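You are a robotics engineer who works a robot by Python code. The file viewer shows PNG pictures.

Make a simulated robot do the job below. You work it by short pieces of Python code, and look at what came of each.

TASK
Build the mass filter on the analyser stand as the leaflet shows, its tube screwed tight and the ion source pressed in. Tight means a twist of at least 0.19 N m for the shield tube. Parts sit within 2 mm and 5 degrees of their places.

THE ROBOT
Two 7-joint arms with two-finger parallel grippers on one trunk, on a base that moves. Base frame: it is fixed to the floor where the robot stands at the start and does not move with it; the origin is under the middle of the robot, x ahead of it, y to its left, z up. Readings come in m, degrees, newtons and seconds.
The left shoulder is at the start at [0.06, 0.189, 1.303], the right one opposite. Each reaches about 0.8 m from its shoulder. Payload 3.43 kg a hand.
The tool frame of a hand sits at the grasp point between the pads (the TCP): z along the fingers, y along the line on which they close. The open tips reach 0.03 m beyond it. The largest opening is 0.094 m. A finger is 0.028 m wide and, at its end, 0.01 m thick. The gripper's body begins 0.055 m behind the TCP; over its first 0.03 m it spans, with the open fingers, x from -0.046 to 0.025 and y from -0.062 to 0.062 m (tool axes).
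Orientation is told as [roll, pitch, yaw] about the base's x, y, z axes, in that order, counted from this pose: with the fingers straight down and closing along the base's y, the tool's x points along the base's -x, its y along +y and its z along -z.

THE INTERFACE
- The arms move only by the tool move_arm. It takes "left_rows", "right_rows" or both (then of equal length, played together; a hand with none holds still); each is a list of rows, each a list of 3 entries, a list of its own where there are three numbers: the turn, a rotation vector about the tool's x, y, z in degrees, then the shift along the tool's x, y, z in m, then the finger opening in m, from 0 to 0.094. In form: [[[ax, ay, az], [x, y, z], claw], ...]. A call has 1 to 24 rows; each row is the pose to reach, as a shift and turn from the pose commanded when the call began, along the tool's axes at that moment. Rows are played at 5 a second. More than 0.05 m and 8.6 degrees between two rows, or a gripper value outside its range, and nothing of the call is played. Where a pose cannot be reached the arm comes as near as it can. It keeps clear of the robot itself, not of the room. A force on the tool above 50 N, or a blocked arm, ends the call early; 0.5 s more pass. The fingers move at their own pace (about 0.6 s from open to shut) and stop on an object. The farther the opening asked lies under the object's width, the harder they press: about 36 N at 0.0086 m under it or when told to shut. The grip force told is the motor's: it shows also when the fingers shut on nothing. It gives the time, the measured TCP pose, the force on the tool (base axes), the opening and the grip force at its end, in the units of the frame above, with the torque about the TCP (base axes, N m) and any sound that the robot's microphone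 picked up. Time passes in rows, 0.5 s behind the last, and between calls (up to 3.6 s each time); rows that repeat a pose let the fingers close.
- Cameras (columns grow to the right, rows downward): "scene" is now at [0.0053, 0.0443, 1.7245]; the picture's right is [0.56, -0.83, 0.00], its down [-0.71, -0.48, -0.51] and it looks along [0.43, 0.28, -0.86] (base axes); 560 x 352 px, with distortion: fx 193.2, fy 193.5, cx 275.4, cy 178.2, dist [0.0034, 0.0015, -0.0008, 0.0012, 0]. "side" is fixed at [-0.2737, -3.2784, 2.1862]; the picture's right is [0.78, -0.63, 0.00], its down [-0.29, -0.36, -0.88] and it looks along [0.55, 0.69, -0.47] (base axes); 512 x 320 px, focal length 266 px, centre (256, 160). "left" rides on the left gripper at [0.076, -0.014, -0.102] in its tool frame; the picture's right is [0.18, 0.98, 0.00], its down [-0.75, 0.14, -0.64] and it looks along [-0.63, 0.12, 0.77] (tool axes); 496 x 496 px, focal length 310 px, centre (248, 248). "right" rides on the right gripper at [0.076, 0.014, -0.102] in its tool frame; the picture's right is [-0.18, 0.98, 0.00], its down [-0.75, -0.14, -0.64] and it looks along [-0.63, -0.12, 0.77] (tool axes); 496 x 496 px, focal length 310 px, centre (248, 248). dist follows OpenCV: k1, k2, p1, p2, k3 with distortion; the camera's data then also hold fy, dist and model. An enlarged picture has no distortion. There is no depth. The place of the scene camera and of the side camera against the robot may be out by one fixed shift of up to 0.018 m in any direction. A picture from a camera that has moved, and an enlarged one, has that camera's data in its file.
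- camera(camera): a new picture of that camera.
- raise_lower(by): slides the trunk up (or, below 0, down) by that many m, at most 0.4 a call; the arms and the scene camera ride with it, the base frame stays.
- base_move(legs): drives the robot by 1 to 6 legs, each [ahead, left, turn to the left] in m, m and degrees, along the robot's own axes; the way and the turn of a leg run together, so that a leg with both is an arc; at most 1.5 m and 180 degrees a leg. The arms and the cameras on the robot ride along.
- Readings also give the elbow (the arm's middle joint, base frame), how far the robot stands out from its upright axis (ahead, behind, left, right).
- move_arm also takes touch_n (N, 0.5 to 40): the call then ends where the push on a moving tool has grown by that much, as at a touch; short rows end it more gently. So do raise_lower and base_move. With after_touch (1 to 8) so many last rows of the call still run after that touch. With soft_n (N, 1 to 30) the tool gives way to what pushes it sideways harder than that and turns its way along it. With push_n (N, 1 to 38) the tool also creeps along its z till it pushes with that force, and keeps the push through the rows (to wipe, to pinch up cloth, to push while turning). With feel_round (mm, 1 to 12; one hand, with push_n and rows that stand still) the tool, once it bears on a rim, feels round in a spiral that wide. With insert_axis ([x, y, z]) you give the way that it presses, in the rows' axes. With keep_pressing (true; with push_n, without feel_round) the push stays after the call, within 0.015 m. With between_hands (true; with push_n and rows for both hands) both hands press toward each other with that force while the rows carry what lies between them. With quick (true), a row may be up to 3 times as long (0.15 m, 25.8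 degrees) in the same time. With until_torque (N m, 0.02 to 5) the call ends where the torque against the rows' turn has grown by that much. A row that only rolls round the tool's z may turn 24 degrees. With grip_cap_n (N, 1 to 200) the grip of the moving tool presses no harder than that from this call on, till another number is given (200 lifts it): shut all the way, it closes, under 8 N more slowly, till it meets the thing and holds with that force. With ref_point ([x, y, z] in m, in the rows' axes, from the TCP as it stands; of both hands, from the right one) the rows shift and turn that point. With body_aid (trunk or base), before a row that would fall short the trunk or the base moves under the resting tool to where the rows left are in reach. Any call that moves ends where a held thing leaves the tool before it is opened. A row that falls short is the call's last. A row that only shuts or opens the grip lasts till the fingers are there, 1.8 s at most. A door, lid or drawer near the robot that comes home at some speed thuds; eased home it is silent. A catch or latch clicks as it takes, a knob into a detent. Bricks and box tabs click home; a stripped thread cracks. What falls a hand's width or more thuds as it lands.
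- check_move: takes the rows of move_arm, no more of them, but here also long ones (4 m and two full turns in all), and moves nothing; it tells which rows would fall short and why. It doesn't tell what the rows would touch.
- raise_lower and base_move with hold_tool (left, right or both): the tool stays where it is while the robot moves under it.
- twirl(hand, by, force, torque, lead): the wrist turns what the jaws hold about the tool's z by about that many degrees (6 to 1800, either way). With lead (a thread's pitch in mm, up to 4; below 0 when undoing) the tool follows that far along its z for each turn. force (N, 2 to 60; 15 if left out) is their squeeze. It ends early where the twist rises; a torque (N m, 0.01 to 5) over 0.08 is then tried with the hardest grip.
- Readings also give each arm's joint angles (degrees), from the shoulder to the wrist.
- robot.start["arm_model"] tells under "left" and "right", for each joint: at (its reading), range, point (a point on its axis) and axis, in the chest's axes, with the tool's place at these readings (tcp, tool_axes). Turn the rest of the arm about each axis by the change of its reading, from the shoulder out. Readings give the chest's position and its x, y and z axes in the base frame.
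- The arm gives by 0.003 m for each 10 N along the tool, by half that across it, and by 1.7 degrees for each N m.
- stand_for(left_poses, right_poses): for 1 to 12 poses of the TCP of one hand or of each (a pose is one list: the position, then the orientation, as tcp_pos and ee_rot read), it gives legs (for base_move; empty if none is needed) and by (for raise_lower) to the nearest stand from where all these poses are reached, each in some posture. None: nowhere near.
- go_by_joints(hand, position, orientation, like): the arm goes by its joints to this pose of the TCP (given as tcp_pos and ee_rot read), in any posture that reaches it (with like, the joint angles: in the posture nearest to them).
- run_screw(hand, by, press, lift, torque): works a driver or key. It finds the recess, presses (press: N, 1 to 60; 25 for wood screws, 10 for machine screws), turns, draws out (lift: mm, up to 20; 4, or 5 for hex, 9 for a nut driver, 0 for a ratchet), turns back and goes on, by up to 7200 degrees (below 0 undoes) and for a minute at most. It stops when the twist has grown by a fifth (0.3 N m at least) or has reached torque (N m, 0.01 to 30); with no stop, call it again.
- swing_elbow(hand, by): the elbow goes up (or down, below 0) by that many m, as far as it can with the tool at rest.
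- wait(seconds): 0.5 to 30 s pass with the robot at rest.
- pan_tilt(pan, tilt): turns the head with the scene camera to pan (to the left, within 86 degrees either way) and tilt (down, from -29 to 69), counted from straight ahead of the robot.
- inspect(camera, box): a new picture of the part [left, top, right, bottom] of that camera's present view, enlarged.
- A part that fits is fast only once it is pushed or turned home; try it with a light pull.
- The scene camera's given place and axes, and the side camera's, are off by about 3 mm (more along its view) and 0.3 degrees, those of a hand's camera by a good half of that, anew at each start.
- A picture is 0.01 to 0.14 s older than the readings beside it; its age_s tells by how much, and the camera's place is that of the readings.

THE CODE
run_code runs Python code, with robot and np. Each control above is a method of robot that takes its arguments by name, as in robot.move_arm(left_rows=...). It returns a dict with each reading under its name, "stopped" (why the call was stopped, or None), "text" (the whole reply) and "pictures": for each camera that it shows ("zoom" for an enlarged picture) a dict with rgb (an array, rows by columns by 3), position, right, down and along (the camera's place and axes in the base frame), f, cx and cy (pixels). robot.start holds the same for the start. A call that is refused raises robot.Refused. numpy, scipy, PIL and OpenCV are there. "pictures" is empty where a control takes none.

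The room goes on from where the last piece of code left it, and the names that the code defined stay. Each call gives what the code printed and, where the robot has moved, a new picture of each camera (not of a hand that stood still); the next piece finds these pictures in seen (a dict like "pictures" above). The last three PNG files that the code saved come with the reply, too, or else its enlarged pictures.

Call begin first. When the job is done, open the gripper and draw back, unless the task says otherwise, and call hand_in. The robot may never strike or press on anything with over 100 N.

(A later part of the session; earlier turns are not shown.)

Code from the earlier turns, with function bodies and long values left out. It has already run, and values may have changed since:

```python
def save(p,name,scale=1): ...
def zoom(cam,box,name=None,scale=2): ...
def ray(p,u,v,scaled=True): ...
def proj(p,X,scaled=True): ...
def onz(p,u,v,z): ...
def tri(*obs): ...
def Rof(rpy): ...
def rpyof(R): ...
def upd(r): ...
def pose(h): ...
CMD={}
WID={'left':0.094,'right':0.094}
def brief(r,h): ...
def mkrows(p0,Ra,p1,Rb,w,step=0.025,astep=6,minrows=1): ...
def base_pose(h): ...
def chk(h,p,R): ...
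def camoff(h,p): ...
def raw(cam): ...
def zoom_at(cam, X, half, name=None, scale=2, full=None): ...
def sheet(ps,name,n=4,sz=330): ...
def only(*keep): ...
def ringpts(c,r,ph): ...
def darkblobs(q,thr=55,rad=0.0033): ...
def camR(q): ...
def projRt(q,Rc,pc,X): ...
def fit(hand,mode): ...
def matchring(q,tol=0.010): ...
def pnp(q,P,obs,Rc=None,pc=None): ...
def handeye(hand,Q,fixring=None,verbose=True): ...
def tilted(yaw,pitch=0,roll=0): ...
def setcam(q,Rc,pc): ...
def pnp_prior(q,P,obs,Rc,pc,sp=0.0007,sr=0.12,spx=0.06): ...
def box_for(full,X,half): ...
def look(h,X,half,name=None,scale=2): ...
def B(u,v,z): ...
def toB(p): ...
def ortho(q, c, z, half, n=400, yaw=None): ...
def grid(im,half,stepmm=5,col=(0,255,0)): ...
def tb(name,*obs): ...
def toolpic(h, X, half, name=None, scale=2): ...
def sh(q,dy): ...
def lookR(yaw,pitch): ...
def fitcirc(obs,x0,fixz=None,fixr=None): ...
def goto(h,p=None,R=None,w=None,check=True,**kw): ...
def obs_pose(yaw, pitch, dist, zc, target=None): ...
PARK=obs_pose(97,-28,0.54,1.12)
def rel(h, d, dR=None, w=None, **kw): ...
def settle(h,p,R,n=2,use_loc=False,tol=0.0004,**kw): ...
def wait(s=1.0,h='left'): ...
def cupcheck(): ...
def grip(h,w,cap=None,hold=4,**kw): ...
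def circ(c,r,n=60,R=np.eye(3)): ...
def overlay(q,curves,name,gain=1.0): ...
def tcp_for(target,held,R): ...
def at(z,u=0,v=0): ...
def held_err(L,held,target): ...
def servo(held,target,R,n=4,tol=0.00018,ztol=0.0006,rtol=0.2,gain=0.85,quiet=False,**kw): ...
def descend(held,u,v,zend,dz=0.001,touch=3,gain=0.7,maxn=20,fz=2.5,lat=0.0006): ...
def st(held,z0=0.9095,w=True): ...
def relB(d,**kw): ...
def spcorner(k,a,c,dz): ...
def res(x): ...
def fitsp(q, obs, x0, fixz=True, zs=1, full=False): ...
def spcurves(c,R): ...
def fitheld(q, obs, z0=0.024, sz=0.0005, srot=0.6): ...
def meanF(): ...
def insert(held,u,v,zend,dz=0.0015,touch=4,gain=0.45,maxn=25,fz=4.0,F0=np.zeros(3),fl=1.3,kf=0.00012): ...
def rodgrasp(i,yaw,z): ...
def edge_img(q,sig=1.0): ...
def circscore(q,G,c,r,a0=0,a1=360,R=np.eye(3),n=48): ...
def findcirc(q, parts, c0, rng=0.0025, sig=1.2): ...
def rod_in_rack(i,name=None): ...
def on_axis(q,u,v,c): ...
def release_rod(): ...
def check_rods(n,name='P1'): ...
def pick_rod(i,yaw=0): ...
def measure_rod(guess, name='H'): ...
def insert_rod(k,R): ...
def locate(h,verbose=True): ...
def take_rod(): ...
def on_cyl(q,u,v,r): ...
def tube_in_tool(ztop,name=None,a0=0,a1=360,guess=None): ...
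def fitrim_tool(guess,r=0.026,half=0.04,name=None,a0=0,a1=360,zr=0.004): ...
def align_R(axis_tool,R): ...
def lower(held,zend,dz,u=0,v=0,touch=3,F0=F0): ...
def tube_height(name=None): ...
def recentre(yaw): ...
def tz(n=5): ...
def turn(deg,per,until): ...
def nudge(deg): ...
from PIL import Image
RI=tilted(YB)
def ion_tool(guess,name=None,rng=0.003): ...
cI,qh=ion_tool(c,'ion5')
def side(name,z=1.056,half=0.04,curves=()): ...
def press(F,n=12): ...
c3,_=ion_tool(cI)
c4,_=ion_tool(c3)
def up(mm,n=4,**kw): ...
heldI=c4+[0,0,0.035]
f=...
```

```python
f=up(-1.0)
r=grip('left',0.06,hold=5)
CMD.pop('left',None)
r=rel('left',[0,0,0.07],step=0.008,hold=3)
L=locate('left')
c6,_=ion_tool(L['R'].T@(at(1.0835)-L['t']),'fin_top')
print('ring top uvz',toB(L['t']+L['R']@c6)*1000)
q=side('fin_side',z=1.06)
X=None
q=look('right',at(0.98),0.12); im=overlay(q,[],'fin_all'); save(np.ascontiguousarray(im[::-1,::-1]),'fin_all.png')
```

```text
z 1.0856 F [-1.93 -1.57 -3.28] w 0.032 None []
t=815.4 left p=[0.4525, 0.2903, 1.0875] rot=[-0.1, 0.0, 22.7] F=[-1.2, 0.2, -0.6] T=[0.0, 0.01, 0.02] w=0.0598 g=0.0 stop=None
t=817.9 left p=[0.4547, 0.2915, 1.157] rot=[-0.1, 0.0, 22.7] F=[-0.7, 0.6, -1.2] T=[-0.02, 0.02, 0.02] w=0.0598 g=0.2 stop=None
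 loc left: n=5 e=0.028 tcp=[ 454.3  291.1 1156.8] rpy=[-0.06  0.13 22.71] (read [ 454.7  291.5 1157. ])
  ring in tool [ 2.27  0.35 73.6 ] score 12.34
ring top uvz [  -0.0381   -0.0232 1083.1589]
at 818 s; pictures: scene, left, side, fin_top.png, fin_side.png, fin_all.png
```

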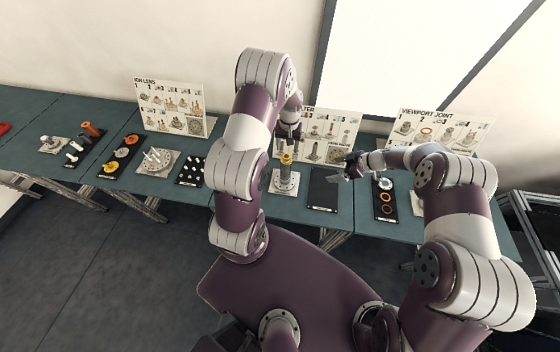

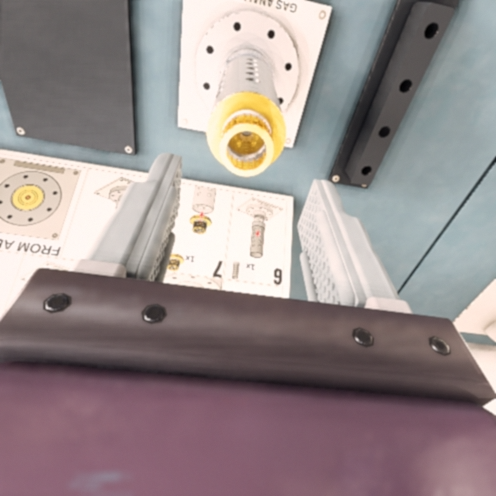

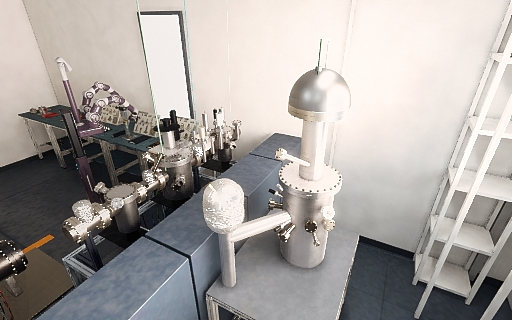

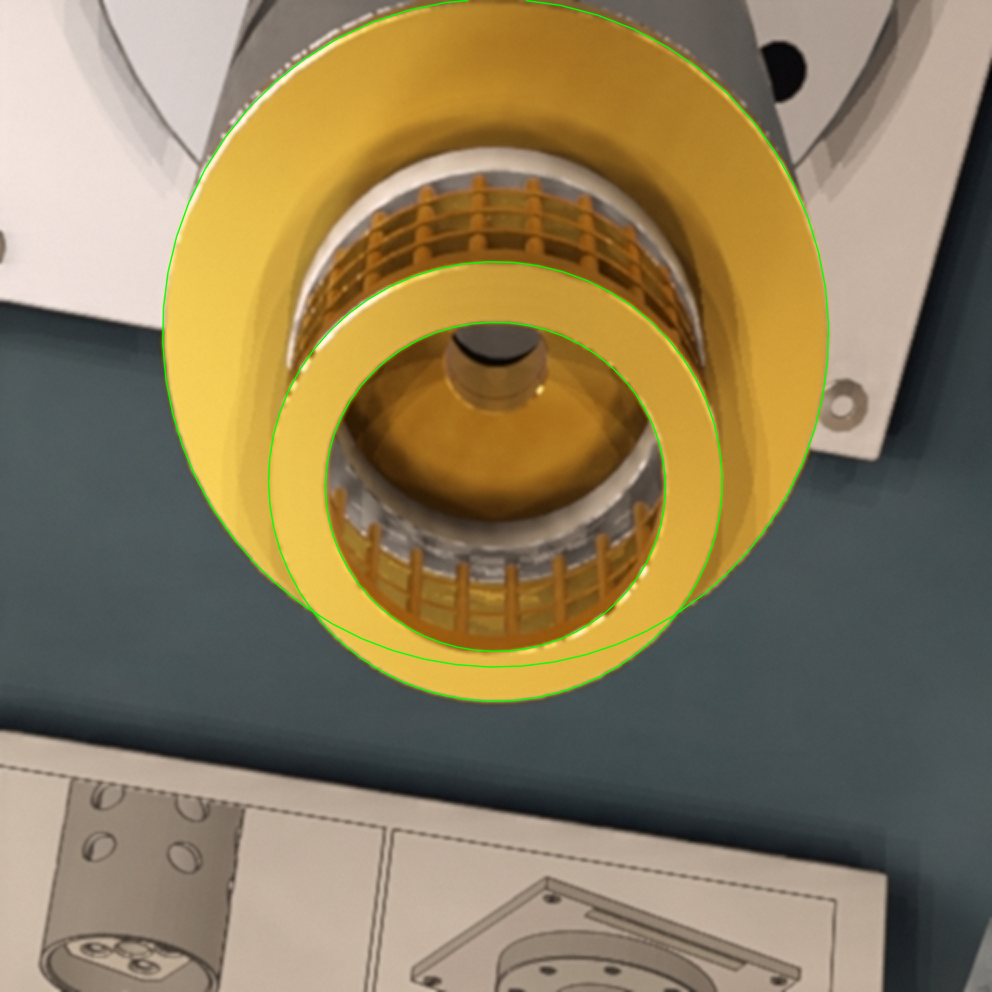

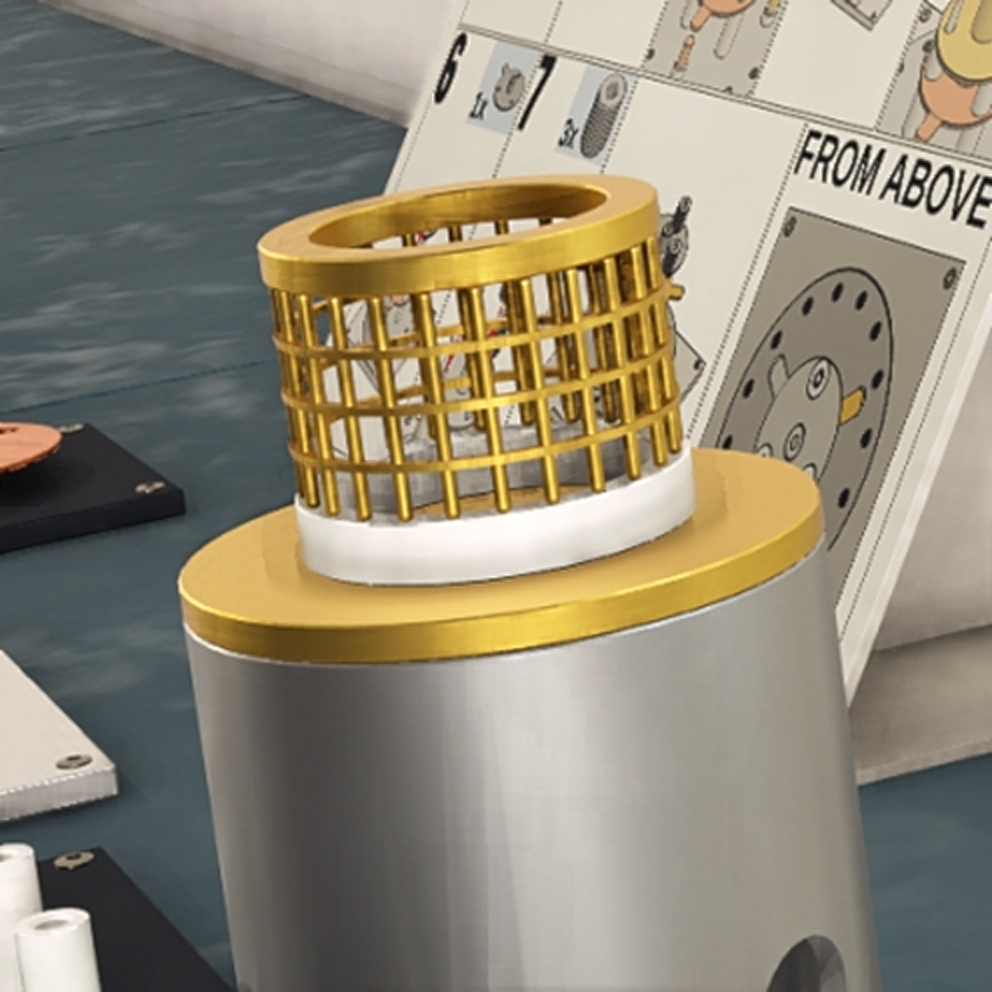

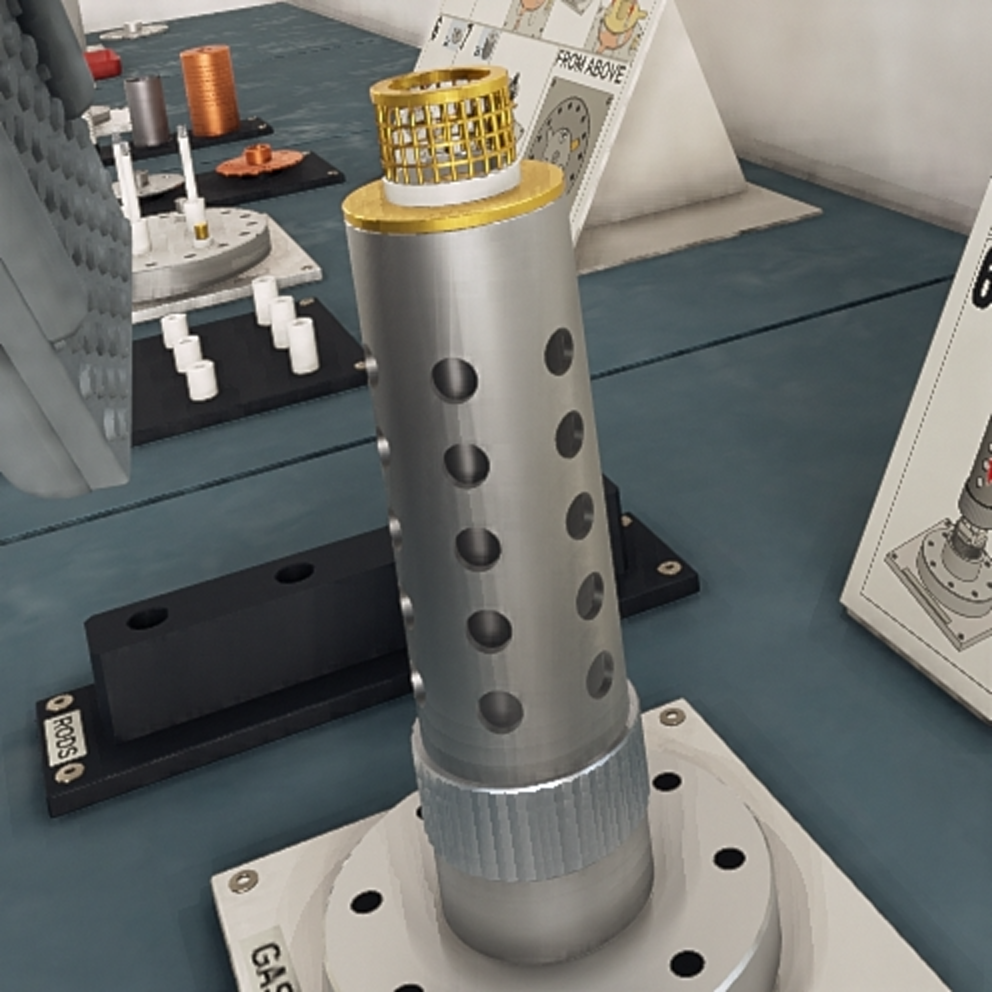

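```python
r=goto('right',PARK[0]+[0,0,0.06],PARK[1],hold=1)
r=rel('left',[0,0,0.03],w=0.09,step=0.01)
try:
    r=goto('left',[0.36,0.42,1.19],RI,hold=2,step=0.015)
except Exception as e: print(e)
try:
    r=goto('right',[0.40,-0.22,1.15],PARK[1],hold=2,step=0.015)
except Exception as e: print(e)
r=wait(2.0)
z=robot.inspect(camera='scene',box=[230,90,400,230])
Image.fromarray(z['pictures']['zoom']['rgb']).resize((992,int(992*z['pictures']['zoom']['rgb'].shape[0]/z['pictures']['zoom']['rgb'].shape[1]))).save('final_scene.png')
```

```text
t=820.8 right p=[0.5159, -0.1298, 1.1253] rot=[-0.2, -28.2, 97.2] F=[0.0, 0.0, -0.5] T=[-0.01, -0.01, 0.0] w=0.0942 g=0.0 stop=None
t=822.0 left p=[0.452, 0.2904, 1.1851] rot=[0.0, 0.2, 22.7] F=[0.0, -0.6, 0.5] T=[-0.02, -0.02, 0.02] w=0.0896 g=0.1 stop=None
t=824.8 left p=[0.3594, 0.4177, 1.1891] rot=[0.0, 0.2, 22.7] F=[0.4, -0.4, -1.0] T=[0.01, 0.01, -0.01] w=0.0896 g=0.0 stop=None
t=827.6 right p=[0.3987, -0.2207, 1.1495] rot=[-0.2, -28.2, 97.2] F=[-0.4, 0.1, 0.3] T=[-0.03, 0.01, 0.0] w=0.0942 g=0.0 stop=None
t=829.6 left p=[0.3593, 0.4174, 1.1892] rot=[0.0, 0.2, 22.7] F=[0.6, 0.3, 0.5] T=[-0.01, -0.02, 0.0] w=0.0896 g=0.0 stop=None
at 830 s; pictures: scene, right, left, side, final_scene.png
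```

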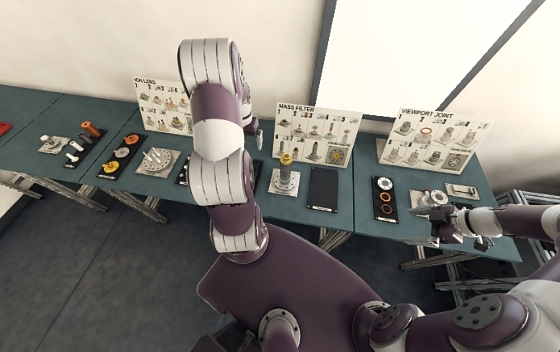

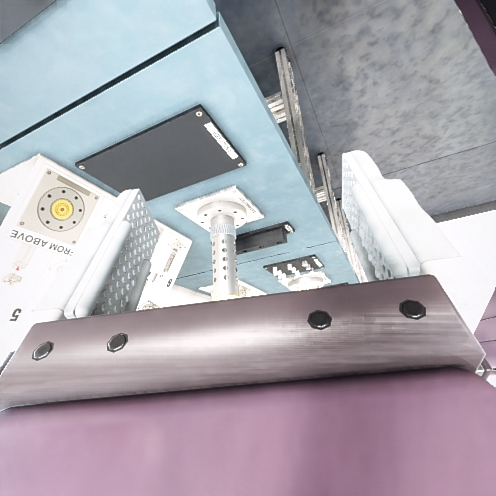

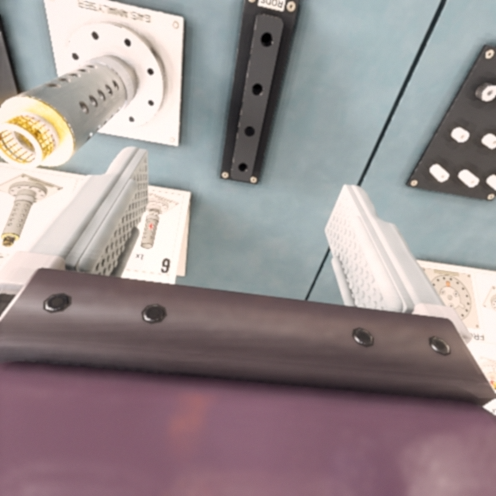

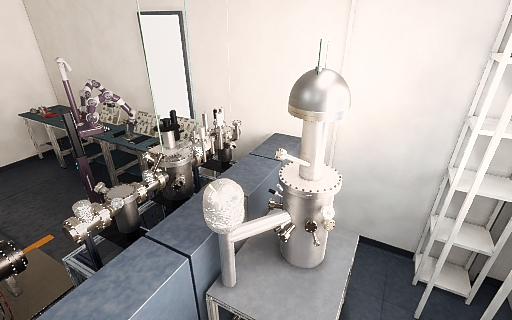

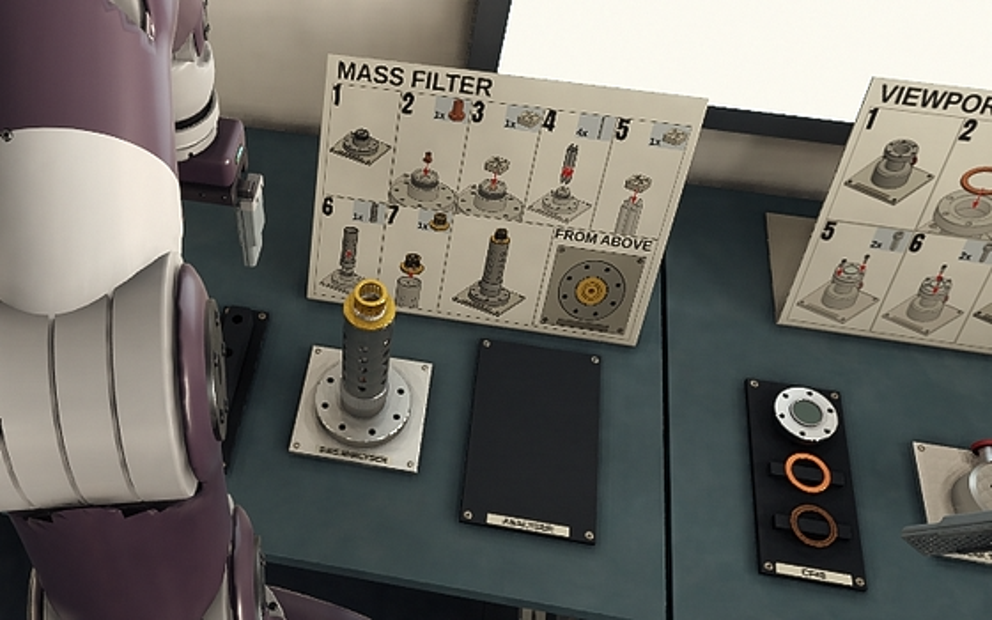

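Request:
hand_in()

```text
Handed in.
```

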